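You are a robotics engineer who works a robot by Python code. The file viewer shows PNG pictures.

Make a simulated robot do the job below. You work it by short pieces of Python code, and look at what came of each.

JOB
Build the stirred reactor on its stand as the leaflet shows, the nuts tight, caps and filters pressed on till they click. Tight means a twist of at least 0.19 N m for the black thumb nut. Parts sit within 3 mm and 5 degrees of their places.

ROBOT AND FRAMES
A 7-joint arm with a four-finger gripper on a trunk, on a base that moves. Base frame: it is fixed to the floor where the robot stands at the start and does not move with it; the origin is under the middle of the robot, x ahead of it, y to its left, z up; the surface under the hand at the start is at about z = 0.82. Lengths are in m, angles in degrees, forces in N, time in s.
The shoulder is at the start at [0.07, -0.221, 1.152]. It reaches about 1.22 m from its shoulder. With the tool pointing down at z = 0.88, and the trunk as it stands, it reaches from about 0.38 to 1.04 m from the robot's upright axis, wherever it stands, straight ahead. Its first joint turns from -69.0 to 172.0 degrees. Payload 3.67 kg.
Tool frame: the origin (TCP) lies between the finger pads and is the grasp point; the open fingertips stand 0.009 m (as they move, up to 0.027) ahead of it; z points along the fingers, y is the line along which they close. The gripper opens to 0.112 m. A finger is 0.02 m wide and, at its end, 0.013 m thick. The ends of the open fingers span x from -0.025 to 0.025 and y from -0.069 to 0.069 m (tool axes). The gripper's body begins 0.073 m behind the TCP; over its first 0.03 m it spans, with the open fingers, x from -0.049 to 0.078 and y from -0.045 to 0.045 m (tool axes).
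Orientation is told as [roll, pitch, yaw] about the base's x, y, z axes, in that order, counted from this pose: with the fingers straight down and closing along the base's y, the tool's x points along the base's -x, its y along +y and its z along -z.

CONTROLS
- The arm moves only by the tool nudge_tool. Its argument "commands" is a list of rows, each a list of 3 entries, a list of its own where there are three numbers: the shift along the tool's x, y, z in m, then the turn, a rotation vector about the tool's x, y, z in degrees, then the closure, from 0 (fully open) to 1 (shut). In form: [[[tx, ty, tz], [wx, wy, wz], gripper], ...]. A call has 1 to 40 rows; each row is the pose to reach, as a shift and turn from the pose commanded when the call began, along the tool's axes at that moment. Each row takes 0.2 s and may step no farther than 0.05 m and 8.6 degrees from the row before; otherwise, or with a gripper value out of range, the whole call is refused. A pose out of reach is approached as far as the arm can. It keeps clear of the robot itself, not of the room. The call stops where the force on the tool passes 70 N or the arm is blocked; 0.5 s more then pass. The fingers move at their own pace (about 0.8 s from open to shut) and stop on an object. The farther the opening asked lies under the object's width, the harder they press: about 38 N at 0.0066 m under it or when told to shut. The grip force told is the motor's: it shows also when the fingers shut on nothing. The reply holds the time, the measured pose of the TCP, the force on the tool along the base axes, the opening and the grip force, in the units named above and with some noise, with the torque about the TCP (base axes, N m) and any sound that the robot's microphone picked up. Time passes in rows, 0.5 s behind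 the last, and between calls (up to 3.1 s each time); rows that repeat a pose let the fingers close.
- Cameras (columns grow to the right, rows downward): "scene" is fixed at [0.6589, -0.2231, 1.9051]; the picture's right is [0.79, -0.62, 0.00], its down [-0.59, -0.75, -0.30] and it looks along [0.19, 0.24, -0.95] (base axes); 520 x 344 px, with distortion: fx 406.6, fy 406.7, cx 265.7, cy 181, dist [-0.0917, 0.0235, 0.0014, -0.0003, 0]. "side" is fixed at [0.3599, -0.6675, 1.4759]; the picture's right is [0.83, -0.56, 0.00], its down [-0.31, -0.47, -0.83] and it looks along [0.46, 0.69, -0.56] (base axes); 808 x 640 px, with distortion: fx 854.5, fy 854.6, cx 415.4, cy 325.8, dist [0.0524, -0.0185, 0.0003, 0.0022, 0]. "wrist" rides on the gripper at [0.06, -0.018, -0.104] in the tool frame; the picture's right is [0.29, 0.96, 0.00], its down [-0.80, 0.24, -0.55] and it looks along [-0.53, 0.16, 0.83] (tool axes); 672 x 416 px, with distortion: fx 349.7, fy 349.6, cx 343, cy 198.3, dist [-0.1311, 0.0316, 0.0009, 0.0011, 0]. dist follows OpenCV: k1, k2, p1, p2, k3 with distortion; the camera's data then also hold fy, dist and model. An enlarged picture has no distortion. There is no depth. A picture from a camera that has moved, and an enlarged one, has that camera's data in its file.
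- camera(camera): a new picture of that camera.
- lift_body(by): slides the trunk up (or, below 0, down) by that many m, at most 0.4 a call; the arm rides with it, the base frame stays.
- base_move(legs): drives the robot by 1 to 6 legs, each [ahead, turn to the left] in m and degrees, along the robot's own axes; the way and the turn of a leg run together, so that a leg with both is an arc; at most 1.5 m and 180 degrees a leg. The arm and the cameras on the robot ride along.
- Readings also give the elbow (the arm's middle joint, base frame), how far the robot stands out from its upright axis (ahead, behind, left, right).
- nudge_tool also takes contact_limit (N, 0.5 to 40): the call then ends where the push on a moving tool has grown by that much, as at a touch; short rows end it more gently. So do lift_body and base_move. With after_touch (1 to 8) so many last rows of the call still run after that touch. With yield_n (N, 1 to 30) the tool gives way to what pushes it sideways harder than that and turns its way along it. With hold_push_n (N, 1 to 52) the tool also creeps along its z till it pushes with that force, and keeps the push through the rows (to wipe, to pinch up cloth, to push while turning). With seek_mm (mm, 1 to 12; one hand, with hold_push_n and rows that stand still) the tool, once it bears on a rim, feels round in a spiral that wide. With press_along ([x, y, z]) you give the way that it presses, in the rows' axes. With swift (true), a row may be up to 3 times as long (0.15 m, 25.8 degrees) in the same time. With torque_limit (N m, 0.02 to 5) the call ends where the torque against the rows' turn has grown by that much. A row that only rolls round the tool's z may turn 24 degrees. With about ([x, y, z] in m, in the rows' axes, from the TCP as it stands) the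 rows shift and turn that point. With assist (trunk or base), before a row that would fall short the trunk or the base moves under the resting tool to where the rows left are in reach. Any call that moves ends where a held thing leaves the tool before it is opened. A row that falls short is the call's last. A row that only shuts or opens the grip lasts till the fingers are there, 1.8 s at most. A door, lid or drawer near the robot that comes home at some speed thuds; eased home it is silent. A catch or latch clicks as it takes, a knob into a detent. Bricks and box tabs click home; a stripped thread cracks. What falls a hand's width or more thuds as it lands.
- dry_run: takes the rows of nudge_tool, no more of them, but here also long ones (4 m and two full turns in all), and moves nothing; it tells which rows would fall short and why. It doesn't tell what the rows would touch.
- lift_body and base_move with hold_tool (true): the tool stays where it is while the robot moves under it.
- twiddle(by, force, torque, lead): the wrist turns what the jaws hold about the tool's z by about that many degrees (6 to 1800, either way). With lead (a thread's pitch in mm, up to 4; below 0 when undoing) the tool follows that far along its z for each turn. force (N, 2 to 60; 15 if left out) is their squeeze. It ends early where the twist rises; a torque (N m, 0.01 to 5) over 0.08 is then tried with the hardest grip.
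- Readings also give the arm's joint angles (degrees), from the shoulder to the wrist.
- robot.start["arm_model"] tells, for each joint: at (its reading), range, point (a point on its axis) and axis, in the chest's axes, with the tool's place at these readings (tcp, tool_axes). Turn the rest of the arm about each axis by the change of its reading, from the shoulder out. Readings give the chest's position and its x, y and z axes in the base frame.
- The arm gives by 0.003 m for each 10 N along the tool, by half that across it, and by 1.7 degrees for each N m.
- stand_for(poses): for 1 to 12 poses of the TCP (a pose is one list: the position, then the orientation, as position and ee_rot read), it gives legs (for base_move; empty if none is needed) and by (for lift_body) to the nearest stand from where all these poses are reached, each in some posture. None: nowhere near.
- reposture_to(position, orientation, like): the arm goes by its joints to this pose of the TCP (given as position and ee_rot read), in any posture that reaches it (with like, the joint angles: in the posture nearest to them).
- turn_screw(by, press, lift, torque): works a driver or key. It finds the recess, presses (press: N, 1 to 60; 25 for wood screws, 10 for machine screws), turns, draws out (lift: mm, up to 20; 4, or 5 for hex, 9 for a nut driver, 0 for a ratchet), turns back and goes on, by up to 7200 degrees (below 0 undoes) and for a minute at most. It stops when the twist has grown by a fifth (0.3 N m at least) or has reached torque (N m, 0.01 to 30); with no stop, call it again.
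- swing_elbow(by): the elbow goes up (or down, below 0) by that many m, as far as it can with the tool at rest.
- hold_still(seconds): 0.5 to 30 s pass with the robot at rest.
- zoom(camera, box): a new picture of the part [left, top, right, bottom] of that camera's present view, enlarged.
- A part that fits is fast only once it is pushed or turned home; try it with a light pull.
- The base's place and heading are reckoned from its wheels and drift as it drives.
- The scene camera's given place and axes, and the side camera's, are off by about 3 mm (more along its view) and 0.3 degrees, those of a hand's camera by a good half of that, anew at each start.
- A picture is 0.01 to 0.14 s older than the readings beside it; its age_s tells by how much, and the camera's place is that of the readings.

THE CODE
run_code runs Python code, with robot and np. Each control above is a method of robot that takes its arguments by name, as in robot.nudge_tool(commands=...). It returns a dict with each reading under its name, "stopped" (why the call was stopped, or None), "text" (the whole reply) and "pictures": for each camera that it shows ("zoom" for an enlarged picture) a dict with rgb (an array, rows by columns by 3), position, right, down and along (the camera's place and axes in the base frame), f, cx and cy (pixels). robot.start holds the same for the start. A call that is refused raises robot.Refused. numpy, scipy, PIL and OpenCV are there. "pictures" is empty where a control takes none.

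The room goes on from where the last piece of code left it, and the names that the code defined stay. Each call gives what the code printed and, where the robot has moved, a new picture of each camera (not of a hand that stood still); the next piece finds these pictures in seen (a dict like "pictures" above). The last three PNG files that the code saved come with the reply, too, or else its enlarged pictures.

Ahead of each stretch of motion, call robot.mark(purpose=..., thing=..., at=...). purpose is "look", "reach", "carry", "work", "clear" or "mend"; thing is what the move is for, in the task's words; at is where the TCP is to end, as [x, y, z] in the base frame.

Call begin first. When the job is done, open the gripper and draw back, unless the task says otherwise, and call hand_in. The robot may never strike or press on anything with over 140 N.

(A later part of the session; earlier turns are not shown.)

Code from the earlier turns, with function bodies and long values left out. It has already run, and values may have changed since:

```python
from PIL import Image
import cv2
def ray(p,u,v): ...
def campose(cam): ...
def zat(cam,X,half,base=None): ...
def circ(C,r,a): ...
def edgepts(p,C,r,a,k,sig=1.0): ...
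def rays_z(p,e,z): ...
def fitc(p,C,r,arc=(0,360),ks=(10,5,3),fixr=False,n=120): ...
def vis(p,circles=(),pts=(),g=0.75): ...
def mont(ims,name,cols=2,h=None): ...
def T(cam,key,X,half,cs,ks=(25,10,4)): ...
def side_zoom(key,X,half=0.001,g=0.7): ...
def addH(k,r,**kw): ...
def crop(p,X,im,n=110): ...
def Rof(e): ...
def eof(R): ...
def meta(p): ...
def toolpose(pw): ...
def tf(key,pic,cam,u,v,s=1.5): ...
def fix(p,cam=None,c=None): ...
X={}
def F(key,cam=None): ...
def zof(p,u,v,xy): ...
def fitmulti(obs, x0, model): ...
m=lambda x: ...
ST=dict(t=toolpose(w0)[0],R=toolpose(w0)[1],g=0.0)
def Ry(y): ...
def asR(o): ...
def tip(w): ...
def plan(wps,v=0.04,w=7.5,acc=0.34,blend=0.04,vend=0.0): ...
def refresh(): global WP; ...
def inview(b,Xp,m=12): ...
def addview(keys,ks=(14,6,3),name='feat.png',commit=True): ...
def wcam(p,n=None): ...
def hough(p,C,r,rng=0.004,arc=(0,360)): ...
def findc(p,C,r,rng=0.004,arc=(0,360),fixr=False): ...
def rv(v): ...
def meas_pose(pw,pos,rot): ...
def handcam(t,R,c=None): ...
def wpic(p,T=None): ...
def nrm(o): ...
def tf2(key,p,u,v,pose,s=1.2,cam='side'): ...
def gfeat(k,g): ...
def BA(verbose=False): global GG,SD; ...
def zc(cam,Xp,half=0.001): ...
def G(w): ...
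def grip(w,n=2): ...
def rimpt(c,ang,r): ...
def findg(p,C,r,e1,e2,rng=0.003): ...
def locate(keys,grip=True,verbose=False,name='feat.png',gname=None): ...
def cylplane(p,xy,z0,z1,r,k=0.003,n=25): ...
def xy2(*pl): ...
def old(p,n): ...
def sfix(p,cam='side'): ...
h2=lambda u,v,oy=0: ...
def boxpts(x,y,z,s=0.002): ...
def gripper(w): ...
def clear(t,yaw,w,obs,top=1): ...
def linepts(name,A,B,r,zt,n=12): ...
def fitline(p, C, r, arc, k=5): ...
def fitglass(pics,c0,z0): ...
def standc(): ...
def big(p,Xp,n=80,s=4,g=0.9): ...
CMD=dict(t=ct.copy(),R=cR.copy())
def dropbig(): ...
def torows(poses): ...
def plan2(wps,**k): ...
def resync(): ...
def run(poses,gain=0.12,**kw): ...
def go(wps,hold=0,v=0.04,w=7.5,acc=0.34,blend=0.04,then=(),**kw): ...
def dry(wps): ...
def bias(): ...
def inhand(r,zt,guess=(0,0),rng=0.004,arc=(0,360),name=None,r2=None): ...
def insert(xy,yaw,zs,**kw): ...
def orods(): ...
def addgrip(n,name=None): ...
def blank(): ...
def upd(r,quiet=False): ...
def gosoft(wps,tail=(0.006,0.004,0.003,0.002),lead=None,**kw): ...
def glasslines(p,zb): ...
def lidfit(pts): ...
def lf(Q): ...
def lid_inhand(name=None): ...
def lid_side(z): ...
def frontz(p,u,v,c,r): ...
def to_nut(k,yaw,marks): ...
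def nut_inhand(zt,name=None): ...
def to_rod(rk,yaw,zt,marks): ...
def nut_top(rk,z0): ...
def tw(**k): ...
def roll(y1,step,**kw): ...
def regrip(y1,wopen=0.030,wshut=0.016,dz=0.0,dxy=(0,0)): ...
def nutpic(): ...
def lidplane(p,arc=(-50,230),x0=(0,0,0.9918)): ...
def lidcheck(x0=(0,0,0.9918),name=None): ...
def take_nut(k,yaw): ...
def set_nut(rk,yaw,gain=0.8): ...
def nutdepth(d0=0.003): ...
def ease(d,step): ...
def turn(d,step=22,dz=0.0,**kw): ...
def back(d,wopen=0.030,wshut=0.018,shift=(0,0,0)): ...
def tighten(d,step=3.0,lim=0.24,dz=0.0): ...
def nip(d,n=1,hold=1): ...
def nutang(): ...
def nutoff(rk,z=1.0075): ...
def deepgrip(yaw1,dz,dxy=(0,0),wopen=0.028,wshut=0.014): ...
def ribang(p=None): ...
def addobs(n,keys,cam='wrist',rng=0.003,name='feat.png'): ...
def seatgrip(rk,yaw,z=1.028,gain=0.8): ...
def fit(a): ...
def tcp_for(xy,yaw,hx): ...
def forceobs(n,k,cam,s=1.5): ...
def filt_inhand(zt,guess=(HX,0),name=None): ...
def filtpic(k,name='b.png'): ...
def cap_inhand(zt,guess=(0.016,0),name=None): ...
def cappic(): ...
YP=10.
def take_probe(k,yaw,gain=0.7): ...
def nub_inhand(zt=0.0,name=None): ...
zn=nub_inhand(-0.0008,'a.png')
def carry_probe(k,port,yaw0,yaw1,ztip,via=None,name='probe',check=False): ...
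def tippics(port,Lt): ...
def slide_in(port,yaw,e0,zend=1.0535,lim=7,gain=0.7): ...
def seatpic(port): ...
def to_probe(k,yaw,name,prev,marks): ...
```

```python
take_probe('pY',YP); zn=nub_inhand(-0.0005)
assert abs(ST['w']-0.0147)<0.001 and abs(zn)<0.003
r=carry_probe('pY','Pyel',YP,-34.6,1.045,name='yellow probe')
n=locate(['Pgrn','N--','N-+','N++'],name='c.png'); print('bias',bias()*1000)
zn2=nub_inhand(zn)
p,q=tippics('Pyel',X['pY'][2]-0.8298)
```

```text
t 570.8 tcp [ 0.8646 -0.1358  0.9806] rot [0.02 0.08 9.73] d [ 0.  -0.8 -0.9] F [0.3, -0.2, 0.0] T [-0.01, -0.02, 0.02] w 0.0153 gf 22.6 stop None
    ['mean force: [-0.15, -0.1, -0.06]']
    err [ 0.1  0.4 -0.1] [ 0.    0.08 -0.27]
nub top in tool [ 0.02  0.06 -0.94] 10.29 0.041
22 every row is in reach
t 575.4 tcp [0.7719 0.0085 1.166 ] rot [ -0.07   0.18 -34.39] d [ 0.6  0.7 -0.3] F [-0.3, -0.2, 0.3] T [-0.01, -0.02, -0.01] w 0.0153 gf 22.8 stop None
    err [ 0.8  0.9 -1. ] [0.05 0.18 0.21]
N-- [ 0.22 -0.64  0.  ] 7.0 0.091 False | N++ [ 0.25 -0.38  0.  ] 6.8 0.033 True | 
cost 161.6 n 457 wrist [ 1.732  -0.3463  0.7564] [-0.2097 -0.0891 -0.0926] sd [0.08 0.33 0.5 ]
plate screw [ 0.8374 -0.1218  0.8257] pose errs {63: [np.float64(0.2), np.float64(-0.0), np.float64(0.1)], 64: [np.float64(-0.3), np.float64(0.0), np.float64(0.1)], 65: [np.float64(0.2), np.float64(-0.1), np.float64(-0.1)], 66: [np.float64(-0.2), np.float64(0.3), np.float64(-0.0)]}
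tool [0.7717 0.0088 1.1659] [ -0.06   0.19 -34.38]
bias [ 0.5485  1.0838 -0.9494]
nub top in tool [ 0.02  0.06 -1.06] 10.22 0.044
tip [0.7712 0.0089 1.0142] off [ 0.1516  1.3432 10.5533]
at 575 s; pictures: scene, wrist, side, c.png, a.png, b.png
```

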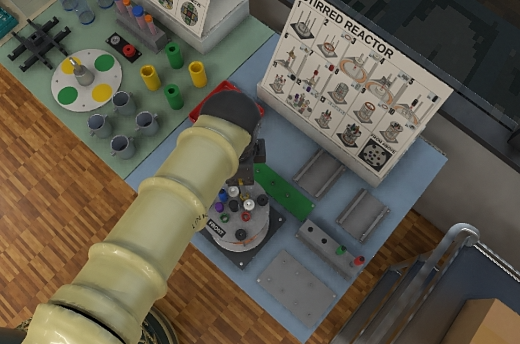

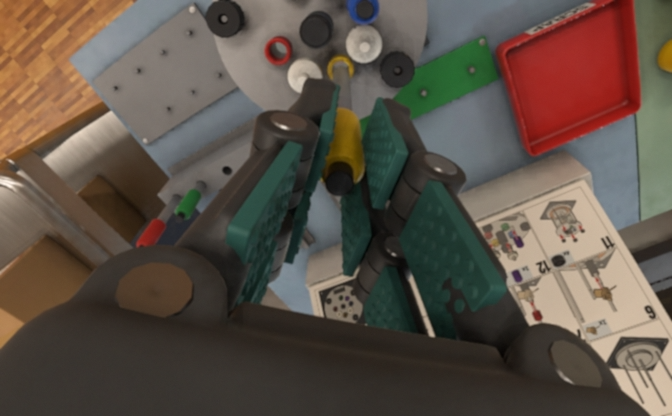

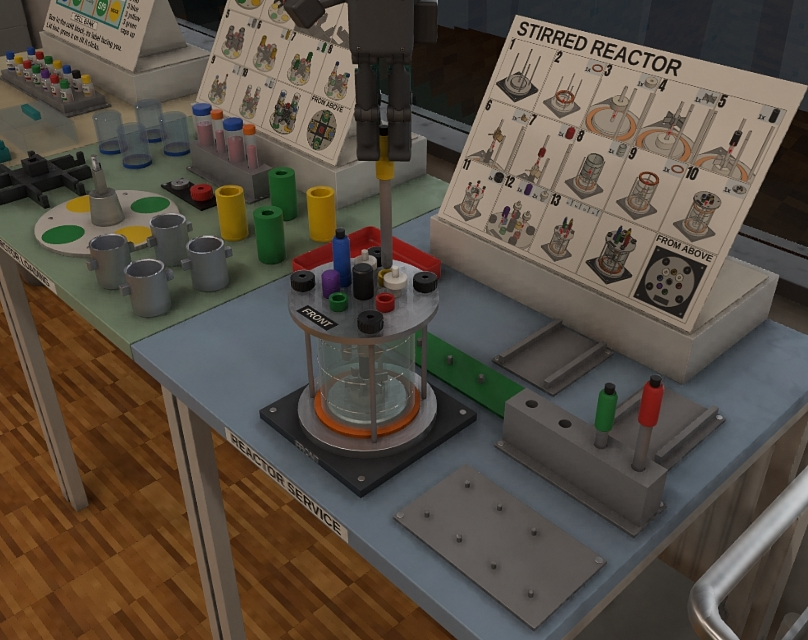

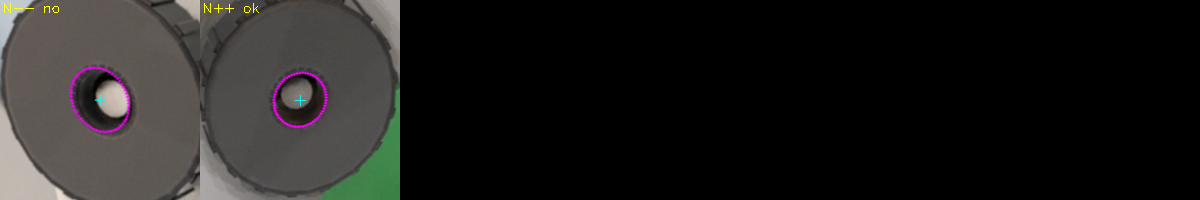

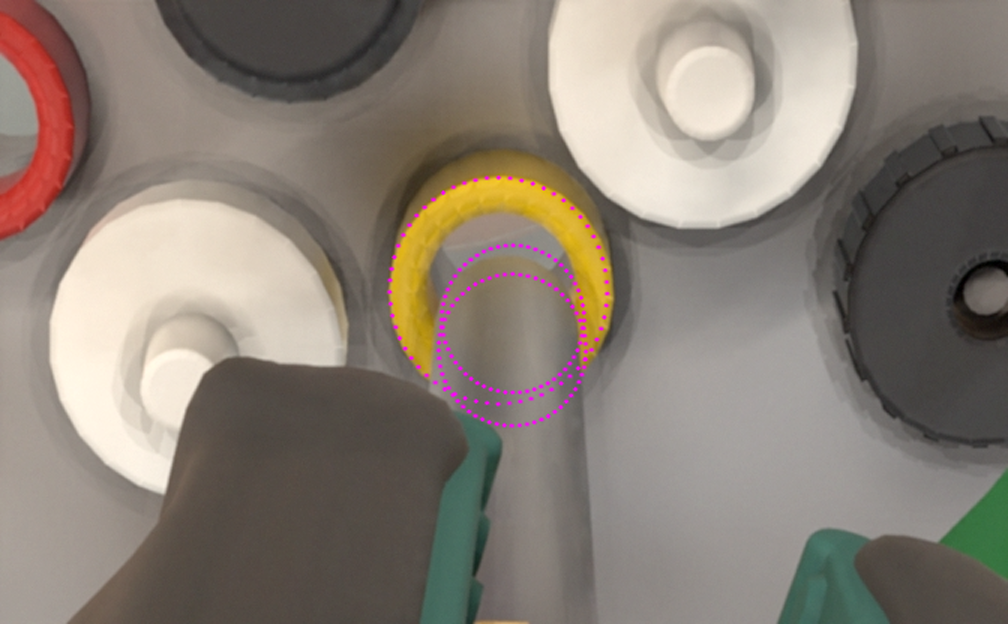

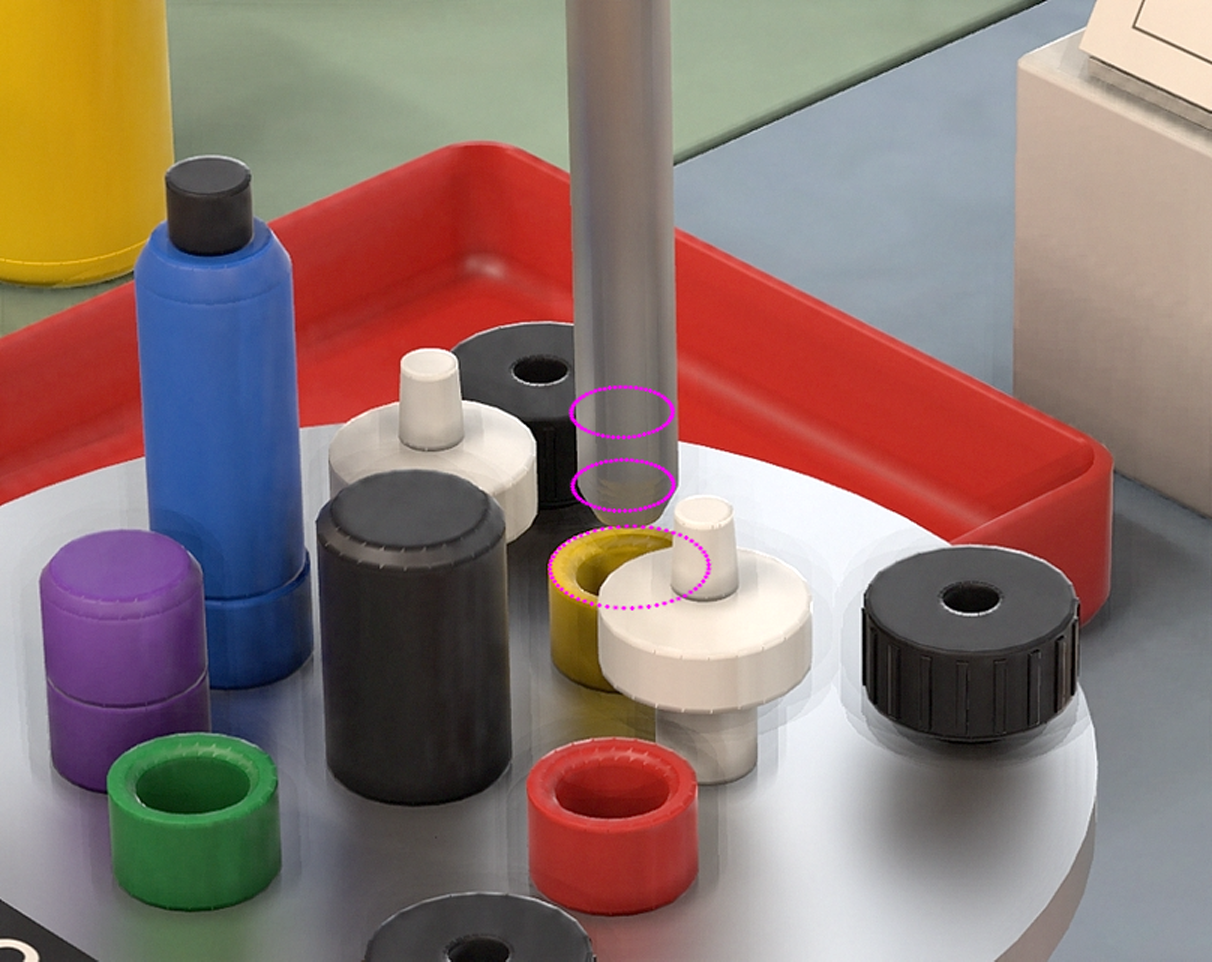

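```python
r=slide_in('Pyel',-34.6,[0.0002,0.0002],zend=1.0528)
seatpic('Pyel'); nub_inhand(zn)
```

```text
t 581.0 tcp [0.7696 0.0085 1.0543] rot [  0.02  -0.36 -34.56] d [-0.9 -0.3  0.4] F [1.4, -0.5, 2.1] T [-0.02, -0.07, 0.0] w 0.0149 gf 22.8 stop None
    err [-1.5  0.9  1.5] [-0.18 -0.3   0.04]
nub top in tool [-0.03 -0.12 -1.3 ] 10.25 0.052
at 581 s; pictures: scene, wrist, side, b.png
```

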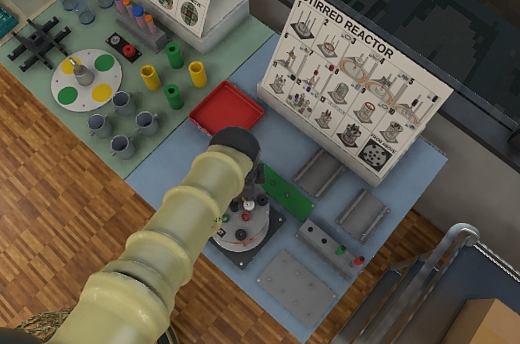

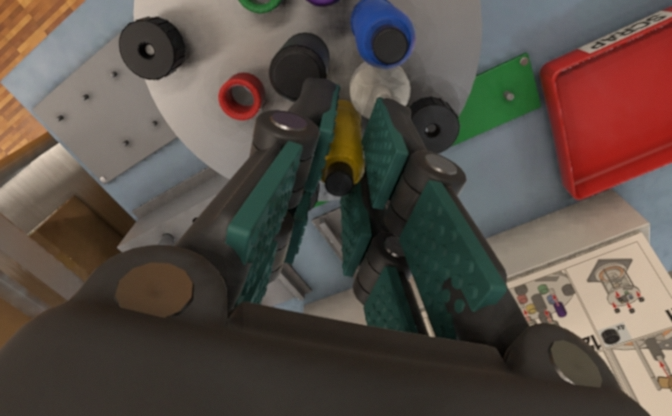

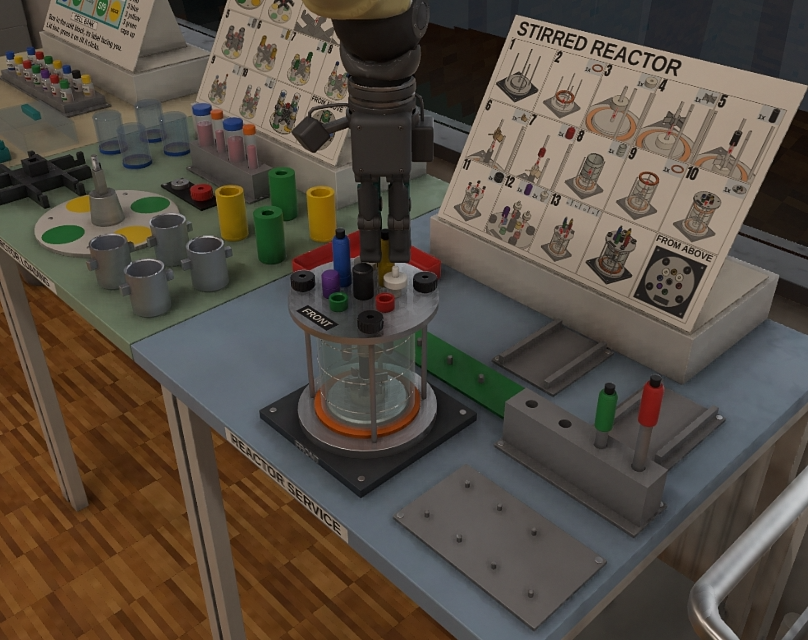

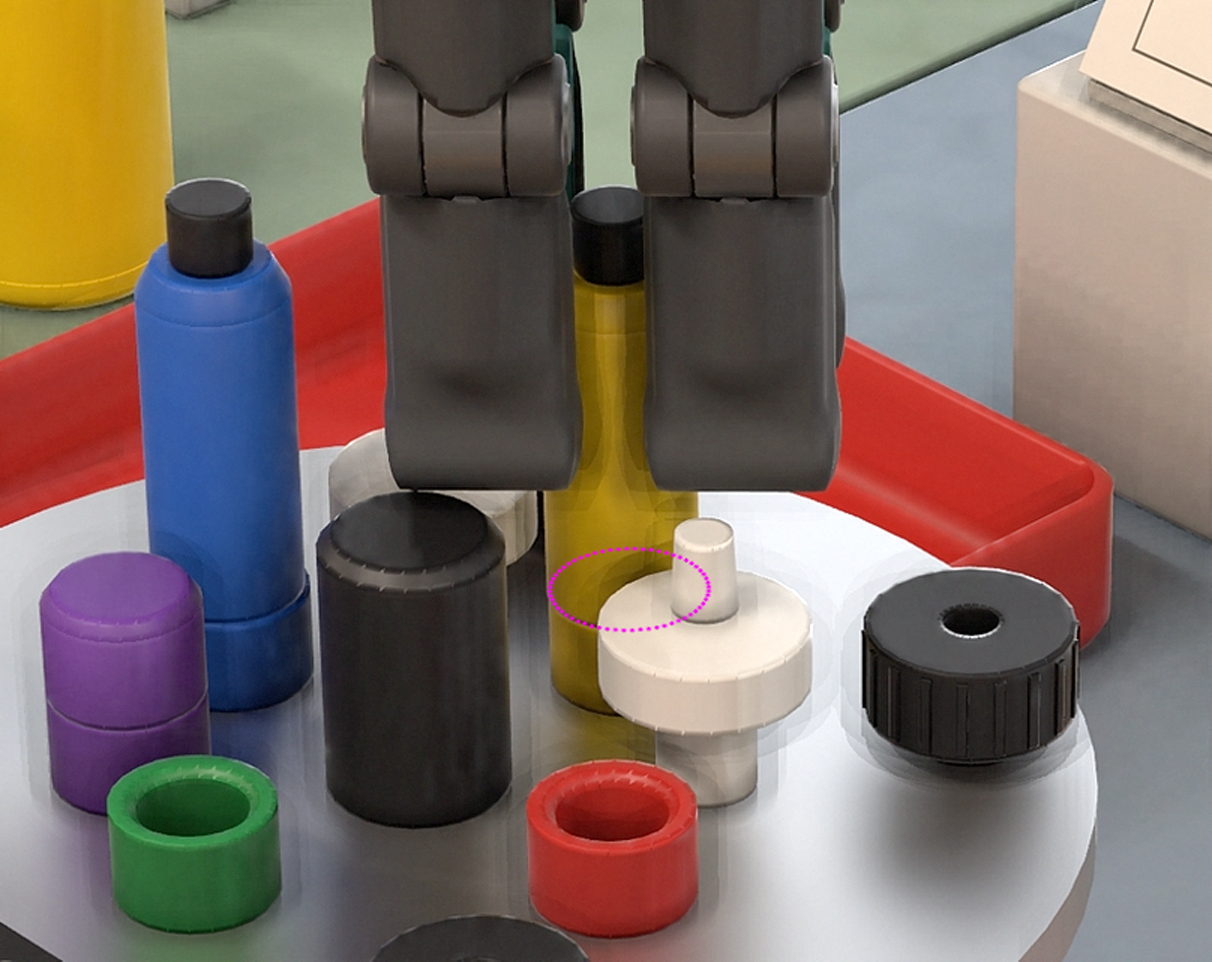

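```python
ps_=fix(robot.camera(camera='side')['pictures']['side'],'side'); pc_=fix(robot.camera(camera='scene')['pictures']['scene'],'scene')
def plane(p,a,b):
    o,d1=ray(p,*a); _,d2=ray(p,*b); n=np.cross(d1,d2); n/=np.linalg.norm(n); return o,n
o,nn=plane(ps_,(805,495),(715,570))
for uv in((455,235),(420,262),(385,292)):
    oc,dc=ray(pc_,*uv); s=np.dot(o-oc,nn)/np.dot(dc,nn); print(np.round(oc+s*dc,3))
z=robot.zoom(camera='scene',box=[300,190,520,344]); Image.fromarray(z['pictures']['zoom']['rgb']).save('a.png')
```

```text
[ 1.135 -0.377  0.907]
[ 1.031 -0.374  0.871]
[ 0.917 -0.376  0.845]
at 581 s; pictures: a.png
```

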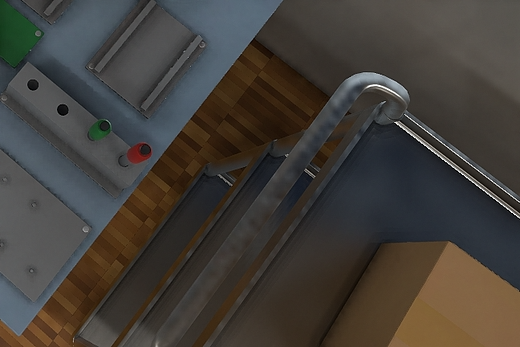

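```python
to_probe('pR',YP,'red probe','yellow probe',['pR','rack','scr','sc+-'])
```

```text
t 581.9 tcp [0.7693 0.0081 1.0545] rot [  0.08  -0.3  -34.53] d [-0.8  1.   0.4] F [0.0, -0.8, -0.7] T [0.02, 0.01, 0.0] w 0.026 gf 0.1 stop None
    err [-1.8  0.5 -0.1] [-0.1  -0.29  0.07]
t 585.9 tcp [ 0.8883 -0.2694  1.0202] rot [0.05 0.01 9.83] d [ 0.5 -2.1 -1.1] F [0.2, 0.4, 0.1] T [0.03, 0.0, 0.04] w 0.026 gf 0.0 stop None
    err [-0.8 -0.7 -0.3] [ 0.05  0.02 -0.17]
pR [-0.55 -0.27  0.  ] 10.1 0.023 True | rack [-0.38 -0.5  -0.  ] 7.4 0.041 True | sc+- [-0.44 -0.67  0.  ] 7.7 0.031 True | 
side screws 4 [ 2.9 -4.6]
cost 163.4 n 464 wrist [ 1.7364 -0.3468  0.7537] [-0.2109 -0.0908 -0.0898] sd [0.08 0.33 0.5 ]
plate screw [ 0.8374 -0.1218  0.8257] pose errs {64: [np.float64(-0.3), np.float64(0.0), np.float64(0.1)], 65: [np.float64(0.2), np.float64(-0.1), np.float64(-0.1)], 66: [np.float64(-0.2), np.float64(0.3), np.float64(-0.0)], 67: [np.float64(0.4), np.float64(0.0), np.float64(0.6)]}
tool [ 0.8886 -0.2694  1.0207] [0.07 0.02 9.82]
bias [-0.3873 -0.5759  0.2719] probe in tool [-0.6029  0.4957 29.2425]
at 586 s; pictures: scene, wrist, side, a.png
```

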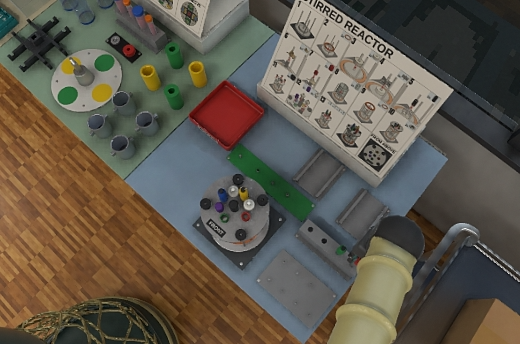

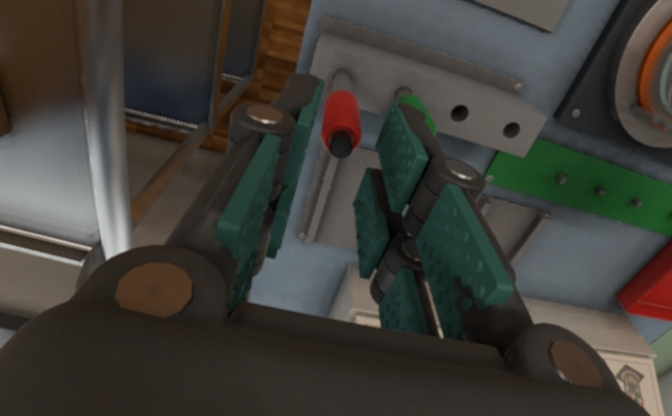

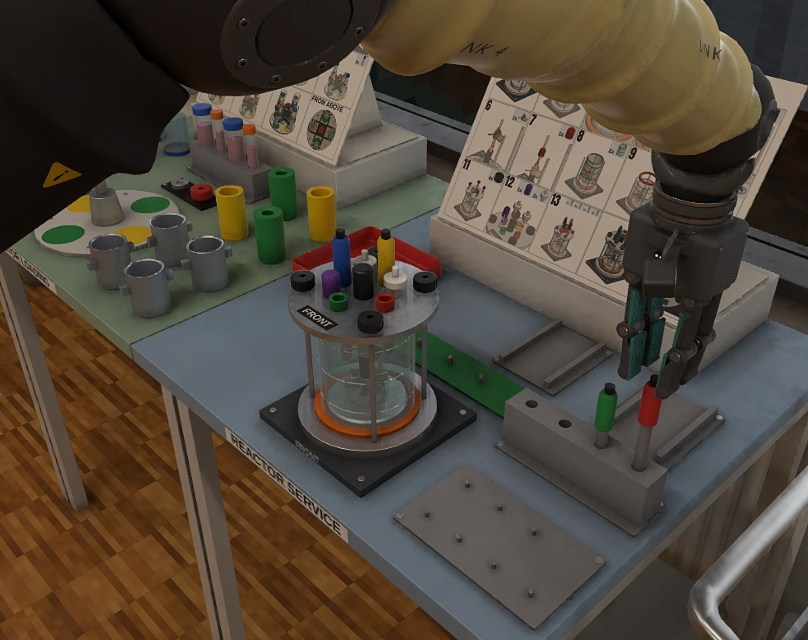

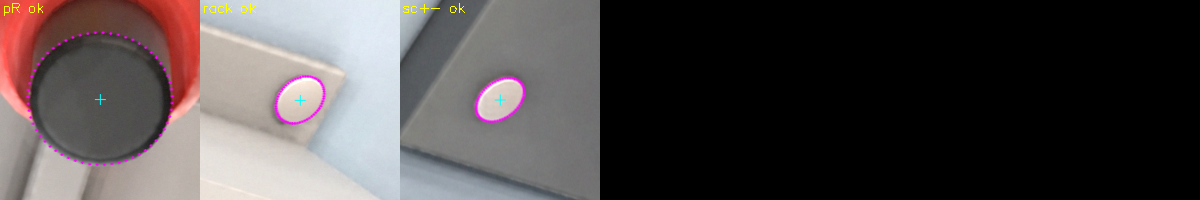

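```python
take_probe('pR',YP); zn=nub_inhand(-0.0005)
assert abs(ST['w']-0.015)<0.001 and abs(zn)<0.003
r=carry_probe('pR','Pred',YP,-34.6,1.045,name='red probe')
n=locate(['Pgrn','N--','N-+','N++','scr'],name='c.png'); print('bias',bias()*1000)
zn2=nub_inhand(zn)
p,q=tippics('Pred',X['pR'][2]-0.8298+zn2)
```

```text
t 588.3 tcp [ 0.8911 -0.2693  0.9908] rot [0.14 0.11 9.82] d [-0.2 -0.9  0.1] F [-0.3, -0.9, -0.1] T [-0.01, -0.02, 0.01] w 0.0162 gf 25.8 stop None
    ['mean force: [0.12, 0.27, 0.12]']
    err [ 2.  -0.6  0.1] [ 0.12  0.13 -0.18]
nub top in tool [0.05 0.18 1.2 ] 10.14 0.035
Traceback (most recent call last):
  File "code187", line 2, in <module>
    assert abs(ST['w']-0.015)<0.001 and abs(zn)<0.003
           ^^^^^^^^^^^^^^^^^^^^^^^^^^^^^^^^^^^^^^^^^^
AssertionError
at 588 s; pictures: scene, wrist, side, 1213_zoom.png
```

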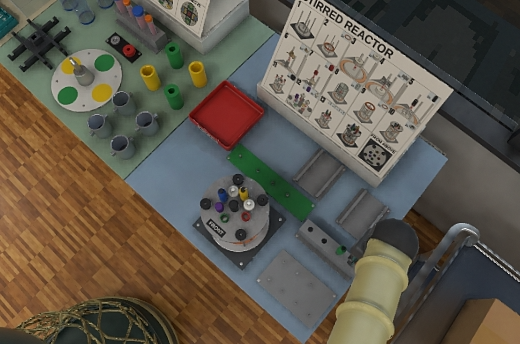

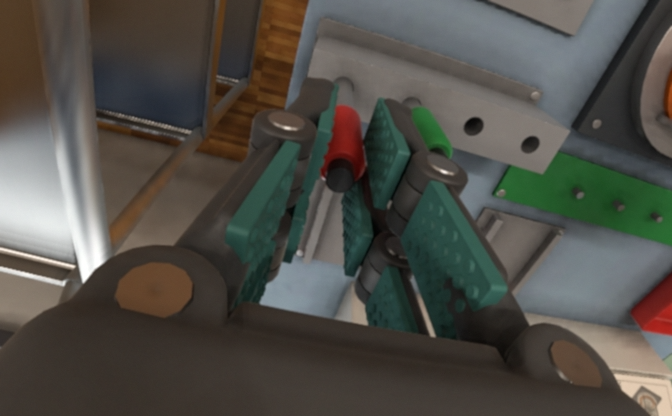

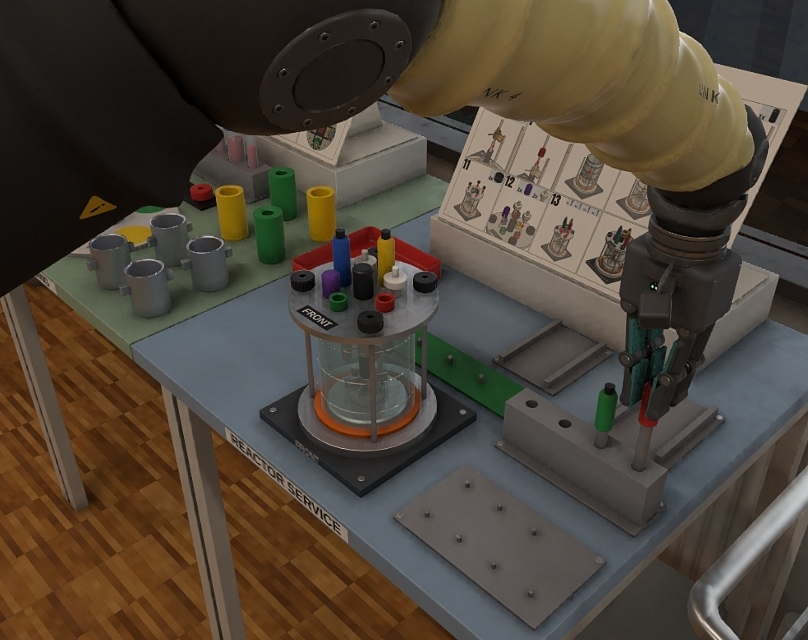

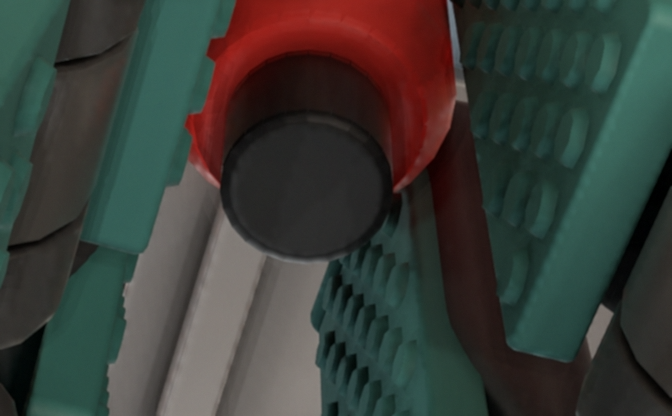

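```python
r=carry_probe('pR','Pred',YP,-34.6,1.047,name='red probe')
n=locate(['Pgrn','N--','N-+','N++','scr'],name='c.png'); print('bias',bias()*1000)
zn2=nub_inhand(zn)
p,q=tippics('Pred',X['pR'][2]-0.8298-0.0007)
```

```text
25 every row is in reach
t 593.6 tcp [ 0.7442 -0.0329  1.1764] rot [ -0.24  -0.21 -34.36] d [ 0.5 -1.1  0.5] F [0.0, -0.9, -0.1] T [0.0, 0.0, 0.0] w 0.0162 gf 25.6 stop None
    err [ 0.4 -1.  -0.5] [-0.32 -0.04  0.24]
N-- [ 0.56 -0.02  0.  ] 6.5 0.099 False | N++ [0.56 0.27 0.  ] 6.6 0.041 True | scr [0.76 0.76 0.  ] 7.2 0.036 True | 
cost 164.9 n 466 wrist [ 1.7496 -0.3405  0.762 ] [-0.2077 -0.0952 -0.0914] sd [0.08 0.33 0.5 ]
plate screw [ 0.8374 -0.1218  0.8257] pose errs {65: [np.float64(0.2), np.float64(-0.1), np.float64(-0.1)], 66: [np.float64(-0.2), np.float64(0.3), np.float64(-0.0)], 67: [np.float64(0.4), np.float64(0.1), np.float64(0.6)], 68: [np.float64(-0.5), np.float64(-0.3), np.float64(0.3)]}
tool [ 0.7436 -0.0331  1.1767] [ -0.28  -0.21 -34.35]
bias [-0.1596 -1.1268 -0.2074]
nub top in tool [0.06 0.23 0.92] 10.28 0.033
tip [ 0.7437 -0.0341  1.0157] off [-0.0682 -2.221  12.0656]
at 594 s; pictures: scene, wrist, side, c.png, a.png, b.png
```

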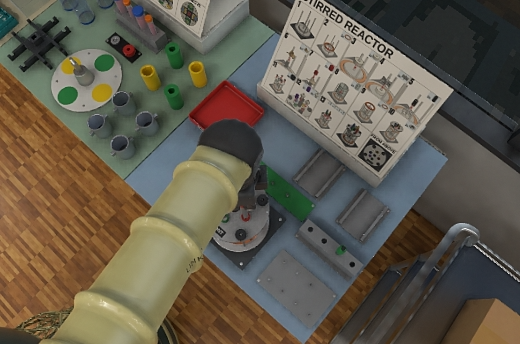

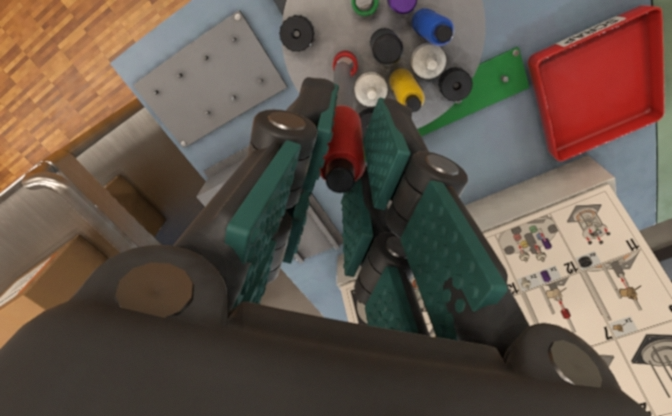

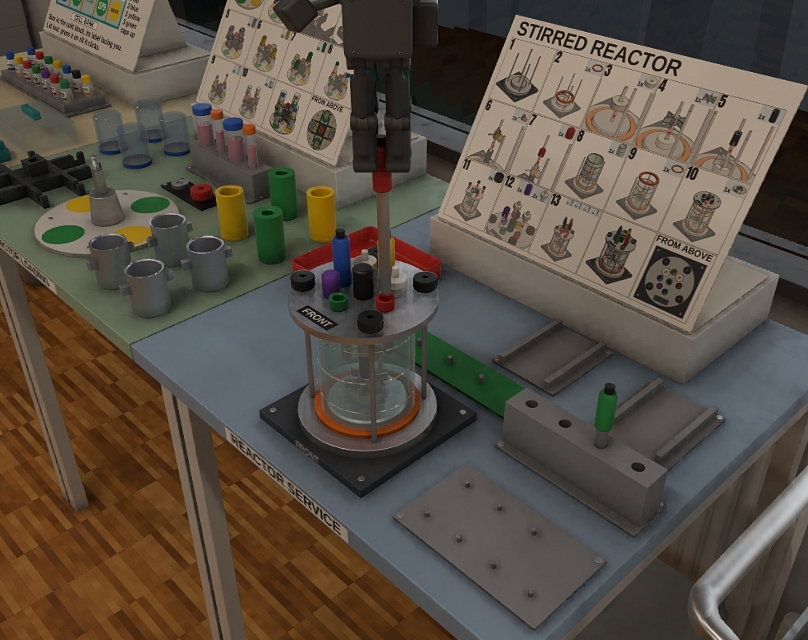

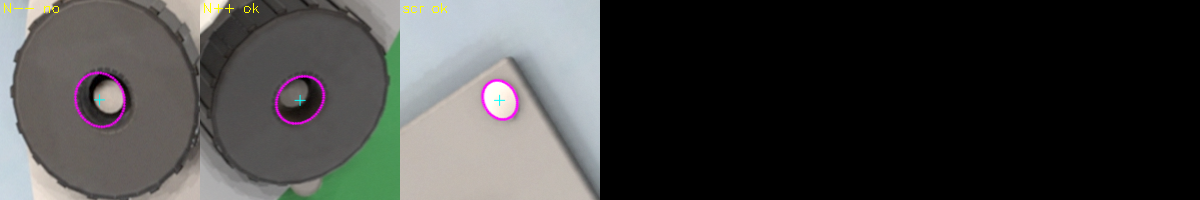

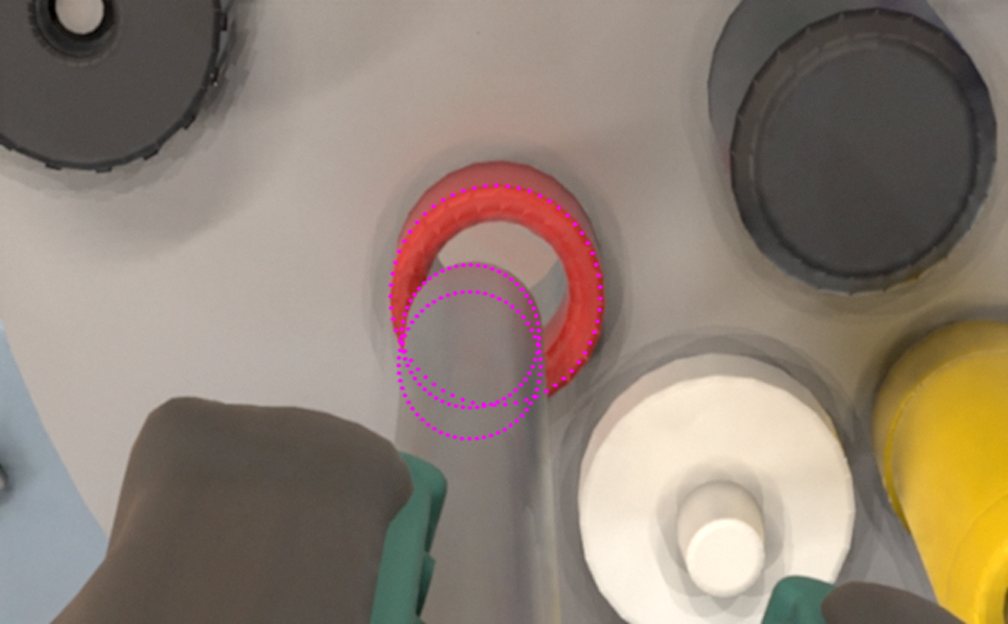

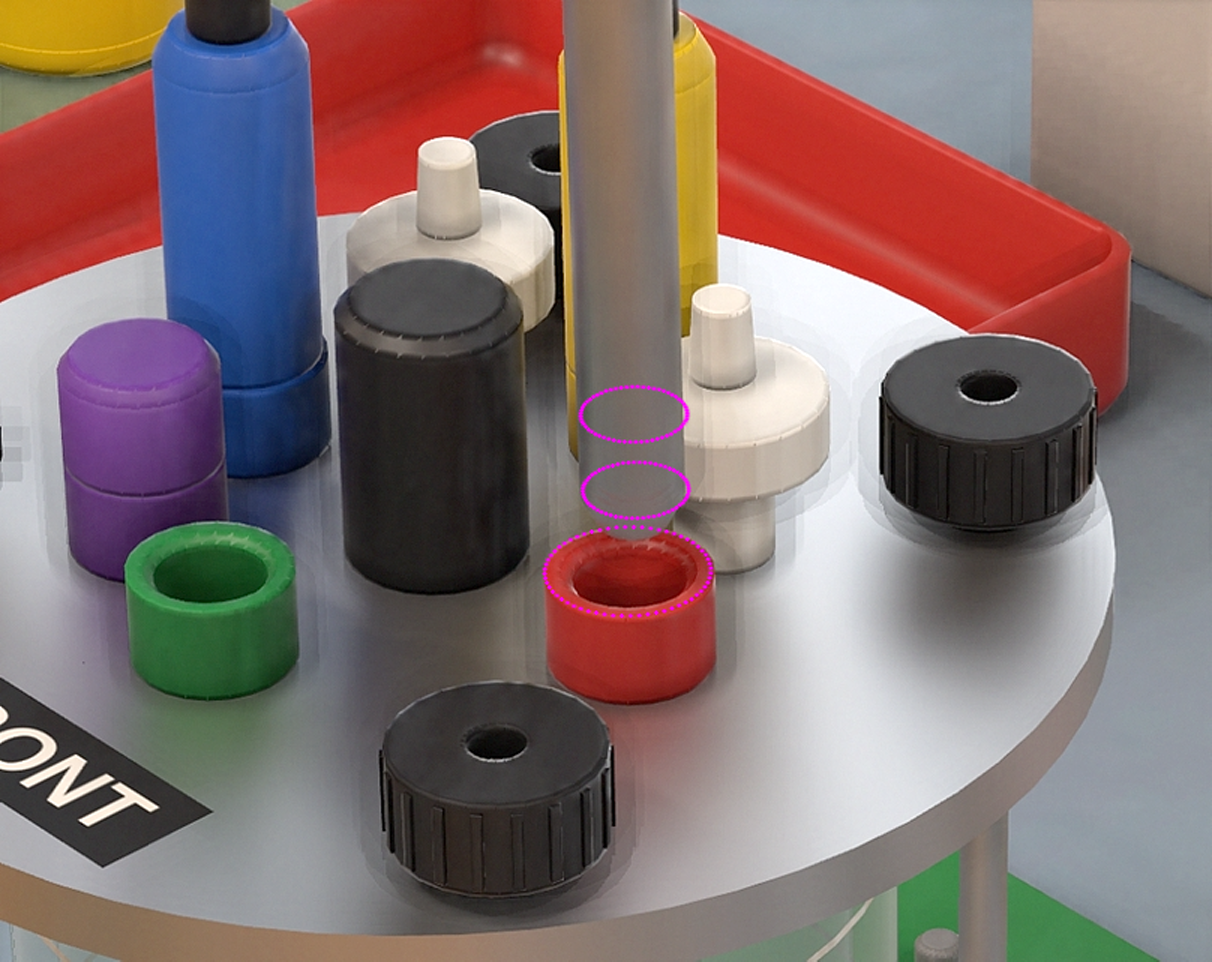

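```python
def slide_in(port,yaw,e0,e1=(0,0),zend=1.0535,lim=7,gain=0.7):
    CMD['t']=CMD['t']+gain*bias(); c=X[port][:2]; z0=ST['t'][2]; Rq=asR(float(yaw)); e0=np.array(e0,float); e1=np.array(e1,float)
    zs=[z0-0.002,z0-0.005]+list(np.linspace(z0-0.009,1.062,int(np.ceil((z0-1.071)/0.005))+1))+[1.059,1.0568,1.055,zend]
    ps=[(np.r_[c+e1+(e0-e1)*np.clip((z-1.055)/(z0-0.012-1.055),0,1),z],Rq,ST['g']) for z in zs]
    return run(ps,contact_limit=lim,gain=0)
r=slide_in('Pred',-34.6,[0.0001,0.0005],[0.0006,-0.0004],zend=1.0532)
seatpic('Pred'); nub_inhand(zn)
```

```text
t 599.7 tcp [ 0.7444 -0.0308  1.0539] rot [  0.1    0.02 -34.62] d [ 0.4  0.4 -0.5] F [-0.6, 0.9, 2.9] T [0.04, 0.02, 0.01] w 0.0146 gf 22.5 stop None
nub top in tool [-0.   -0.01 -1.22] 10.24 0.036
at 600 s; pictures: scene, wrist, side, b.png
```

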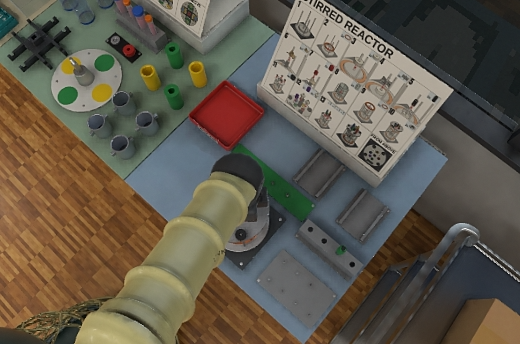

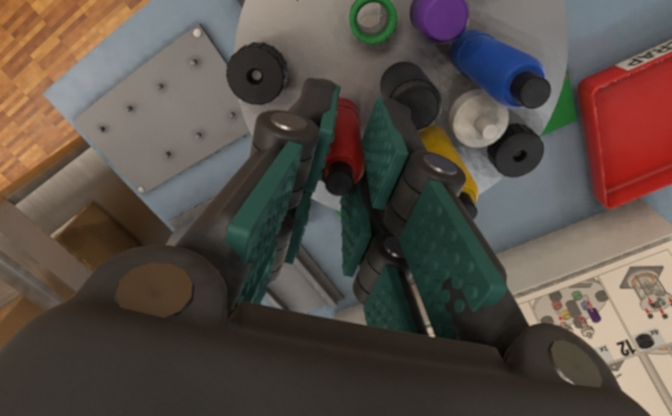

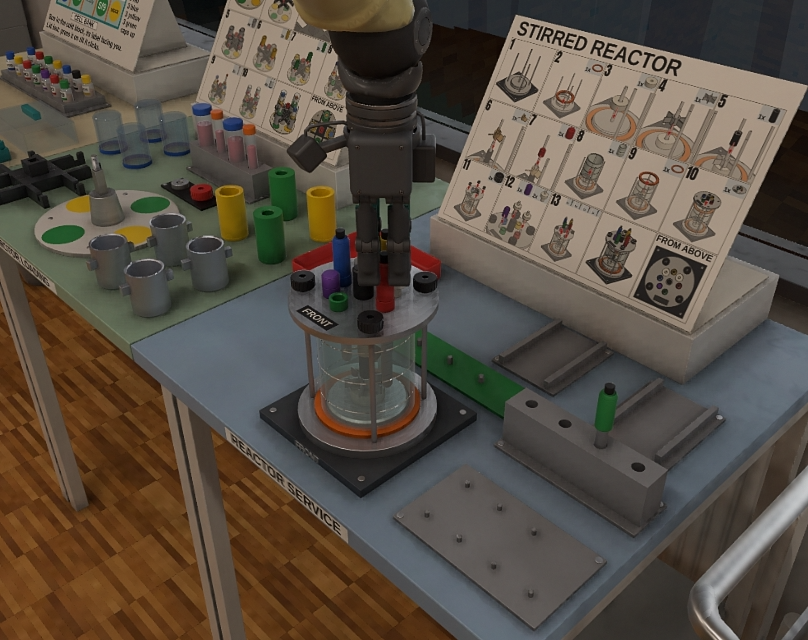

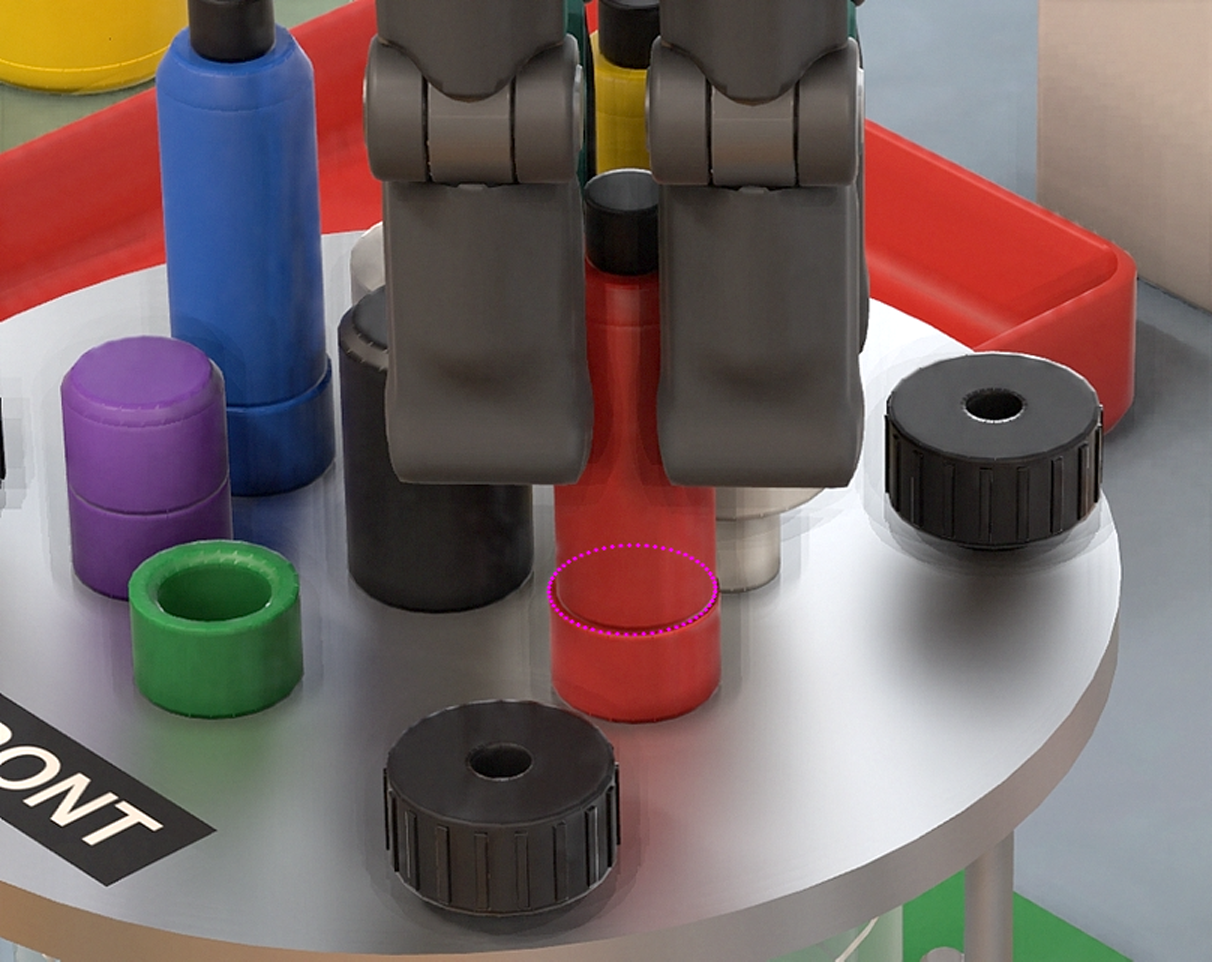

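```python
to_probe('pG',YP,'green probe','red probe',['pG','rack','sc+-','scr'])
```

```text
t 600.4 tcp [ 0.7458 -0.0312  1.055 ] rot [  0.11   0.09 -34.57] d [ 0.2 -0.7  0.9] F [-0.2, 0.7, -0.5] T [-0.01, 0.01, 0.0] w 0.026 gf 0.1 stop None
    err [ 1.4  1.1 -0. ] [0.14 0.02 0.03]
t 604.2 tcp [ 0.8793 -0.2244  0.9852] rot [0.02 0.08 9.98] d [ 0.7 -0.2 -1.5] F [0.5, -0.4, -0.6] T [-0.01, -0.03, -0.04] w 0.026 gf 0.1 stop None
    err [-1.5  0.1 -0.3] [ 0.01  0.08 -0.02]
pG [-0.02  0.64  0.  ] 10.1 0.029 True | rack [-0.06  0.83  0.  ] 7.4 0.032 True | sc+- [-0.05  0.86  0.  ] 7.7 0.027 True | 
side screws 3 [4.1 2. ]
cost 166.0 n 472 wrist [ 1.752 -0.34   0.77 ] [-0.207  -0.0956 -0.0942] sd [0.08 0.33 0.5 ]
plate screw [ 0.8374 -0.1218  0.8257] pose errs {66: [np.float64(-0.2), np.float64(0.3), np.float64(-0.0)], 67: [np.float64(0.3), np.float64(0.1), np.float64(0.6)], 68: [np.float64(-0.5), np.float64(-0.3), np.float64(0.3)], 69: [np.float64(0.1), np.float64(-0.6), np.float64(-0.1)]}
tool [ 0.8794 -0.225   0.9852] [0.   0.09 9.99]
bias [-1.2129 -0.5296 -0.2837] probe in tool [-1.5291  0.275  28.7011]
at 604 s; pictures: scene, wrist, side, a.png
```

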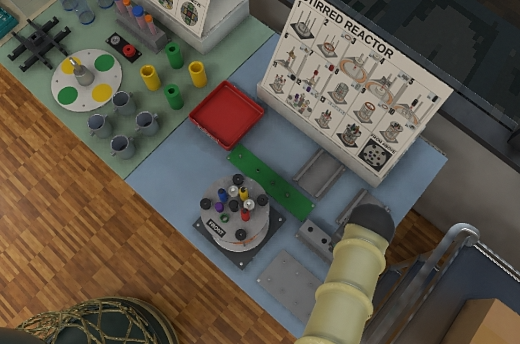

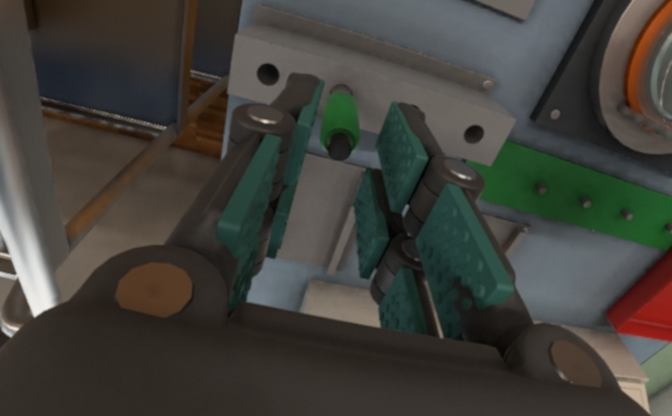

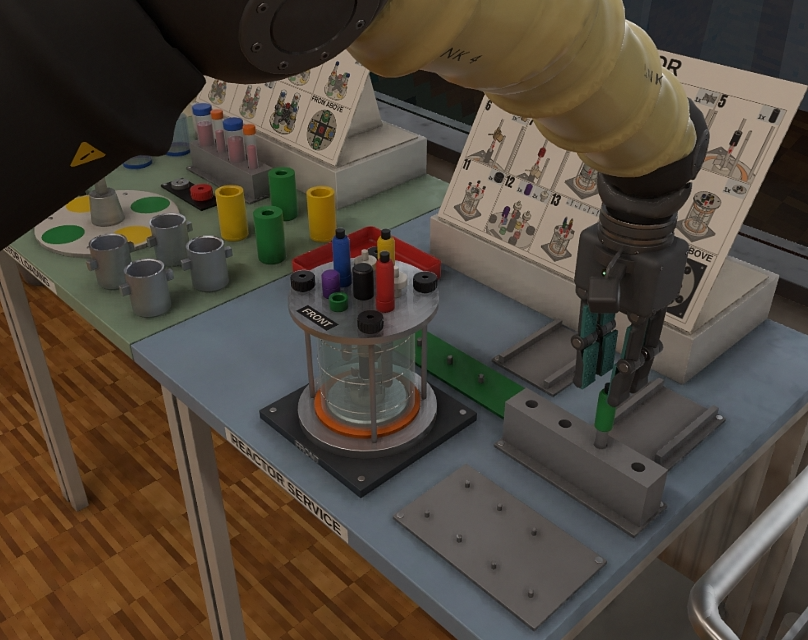

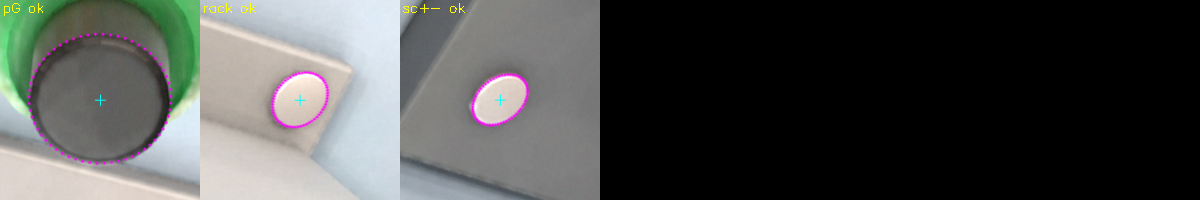

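```python
take_probe('pG',YP,gain=0.25); zn=nub_inhand(-0.0005)
assert 0.0138<ST['w']<0.0168 and abs(zn)<0.004
r=carry_probe('pG','Pgrn',YP,-34.6,1.074,name='green probe')
n=locate(['N--','N-+','scr','sc-+'],name='c.png'); print('bias',bias()*1000)
zn2=nub_inhand(zn)
p,q=tippics('Pgrn',X['pG'][2]-0.8298-0.0007)
```

```text
t 607.1 tcp [ 0.8807 -0.2245  0.9546] rot [ 0.1   0.15 10.05] d [-1.1  0.4  0. ] F [0.7, -0.4, -0.3] T [-0.02, -0.01, 0.01] w 0.0143 gf 22.7 stop None
    ['mean force: [-0.18, -0.06, -0.22]']
    err [-0. -0. -1.] [0.08 0.16 0.05]
nub top in tool [-0.01 -0.03 -1.41] 10.2 0.051
26 every row is in reach
t 612.7 tcp [ 0.7035 -0.0031  1.1424] rot [  0.01   0.24 -34.59] d [ 0.7  0.3 -1.1] F [0.0, 0.3, -0.1] T [0.01, -0.01, 0.02] w 0.0143 gf 22.2 stop None
    err [-0.8  1.5  0.4] [0.15 0.19 0.01]
N-- [-0.87  0.37  0.  ] 6.5 0.092 False | N-+ [0.1  0.54 0.  ] 6.8 0.071 False | scr [-0.31  0.58  0.  ] 7.3 0.044 True | 
side screws 3 [2.6 1.9]
cost 167.6 n 476 wrist [ 1.7551 -0.346   0.7674] [-0.2104 -0.0971 -0.0951] sd [0.08 0.33 0.5 ]
plate screw [ 0.8374 -0.1218  0.8257] pose errs {67: [np.float64(0.3), np.float64(0.1), np.float64(0.6)], 68: [np.float64(-0.5), np.float64(-0.2), np.float64(0.2)], 69: [np.float64(0.1), np.float64(-0.6), np.float64(-0.1)], 70: [np.float64(0.1), np.float64(-0.4), np.float64(-0.2)]}
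tool [ 0.7036 -0.0036  1.1422] [  0.01   0.22 -34.58]
bias [-0.6128  0.8691  0.1925]
nub top in tool [-0.   -0.01 -1.44] 10.14 0.052
tip [ 0.7032 -0.0033  1.0162] off [-1.1024  1.328  12.5657]
at 613 s; pictures: scene, wrist, side, c.png, a.png, b.png
```

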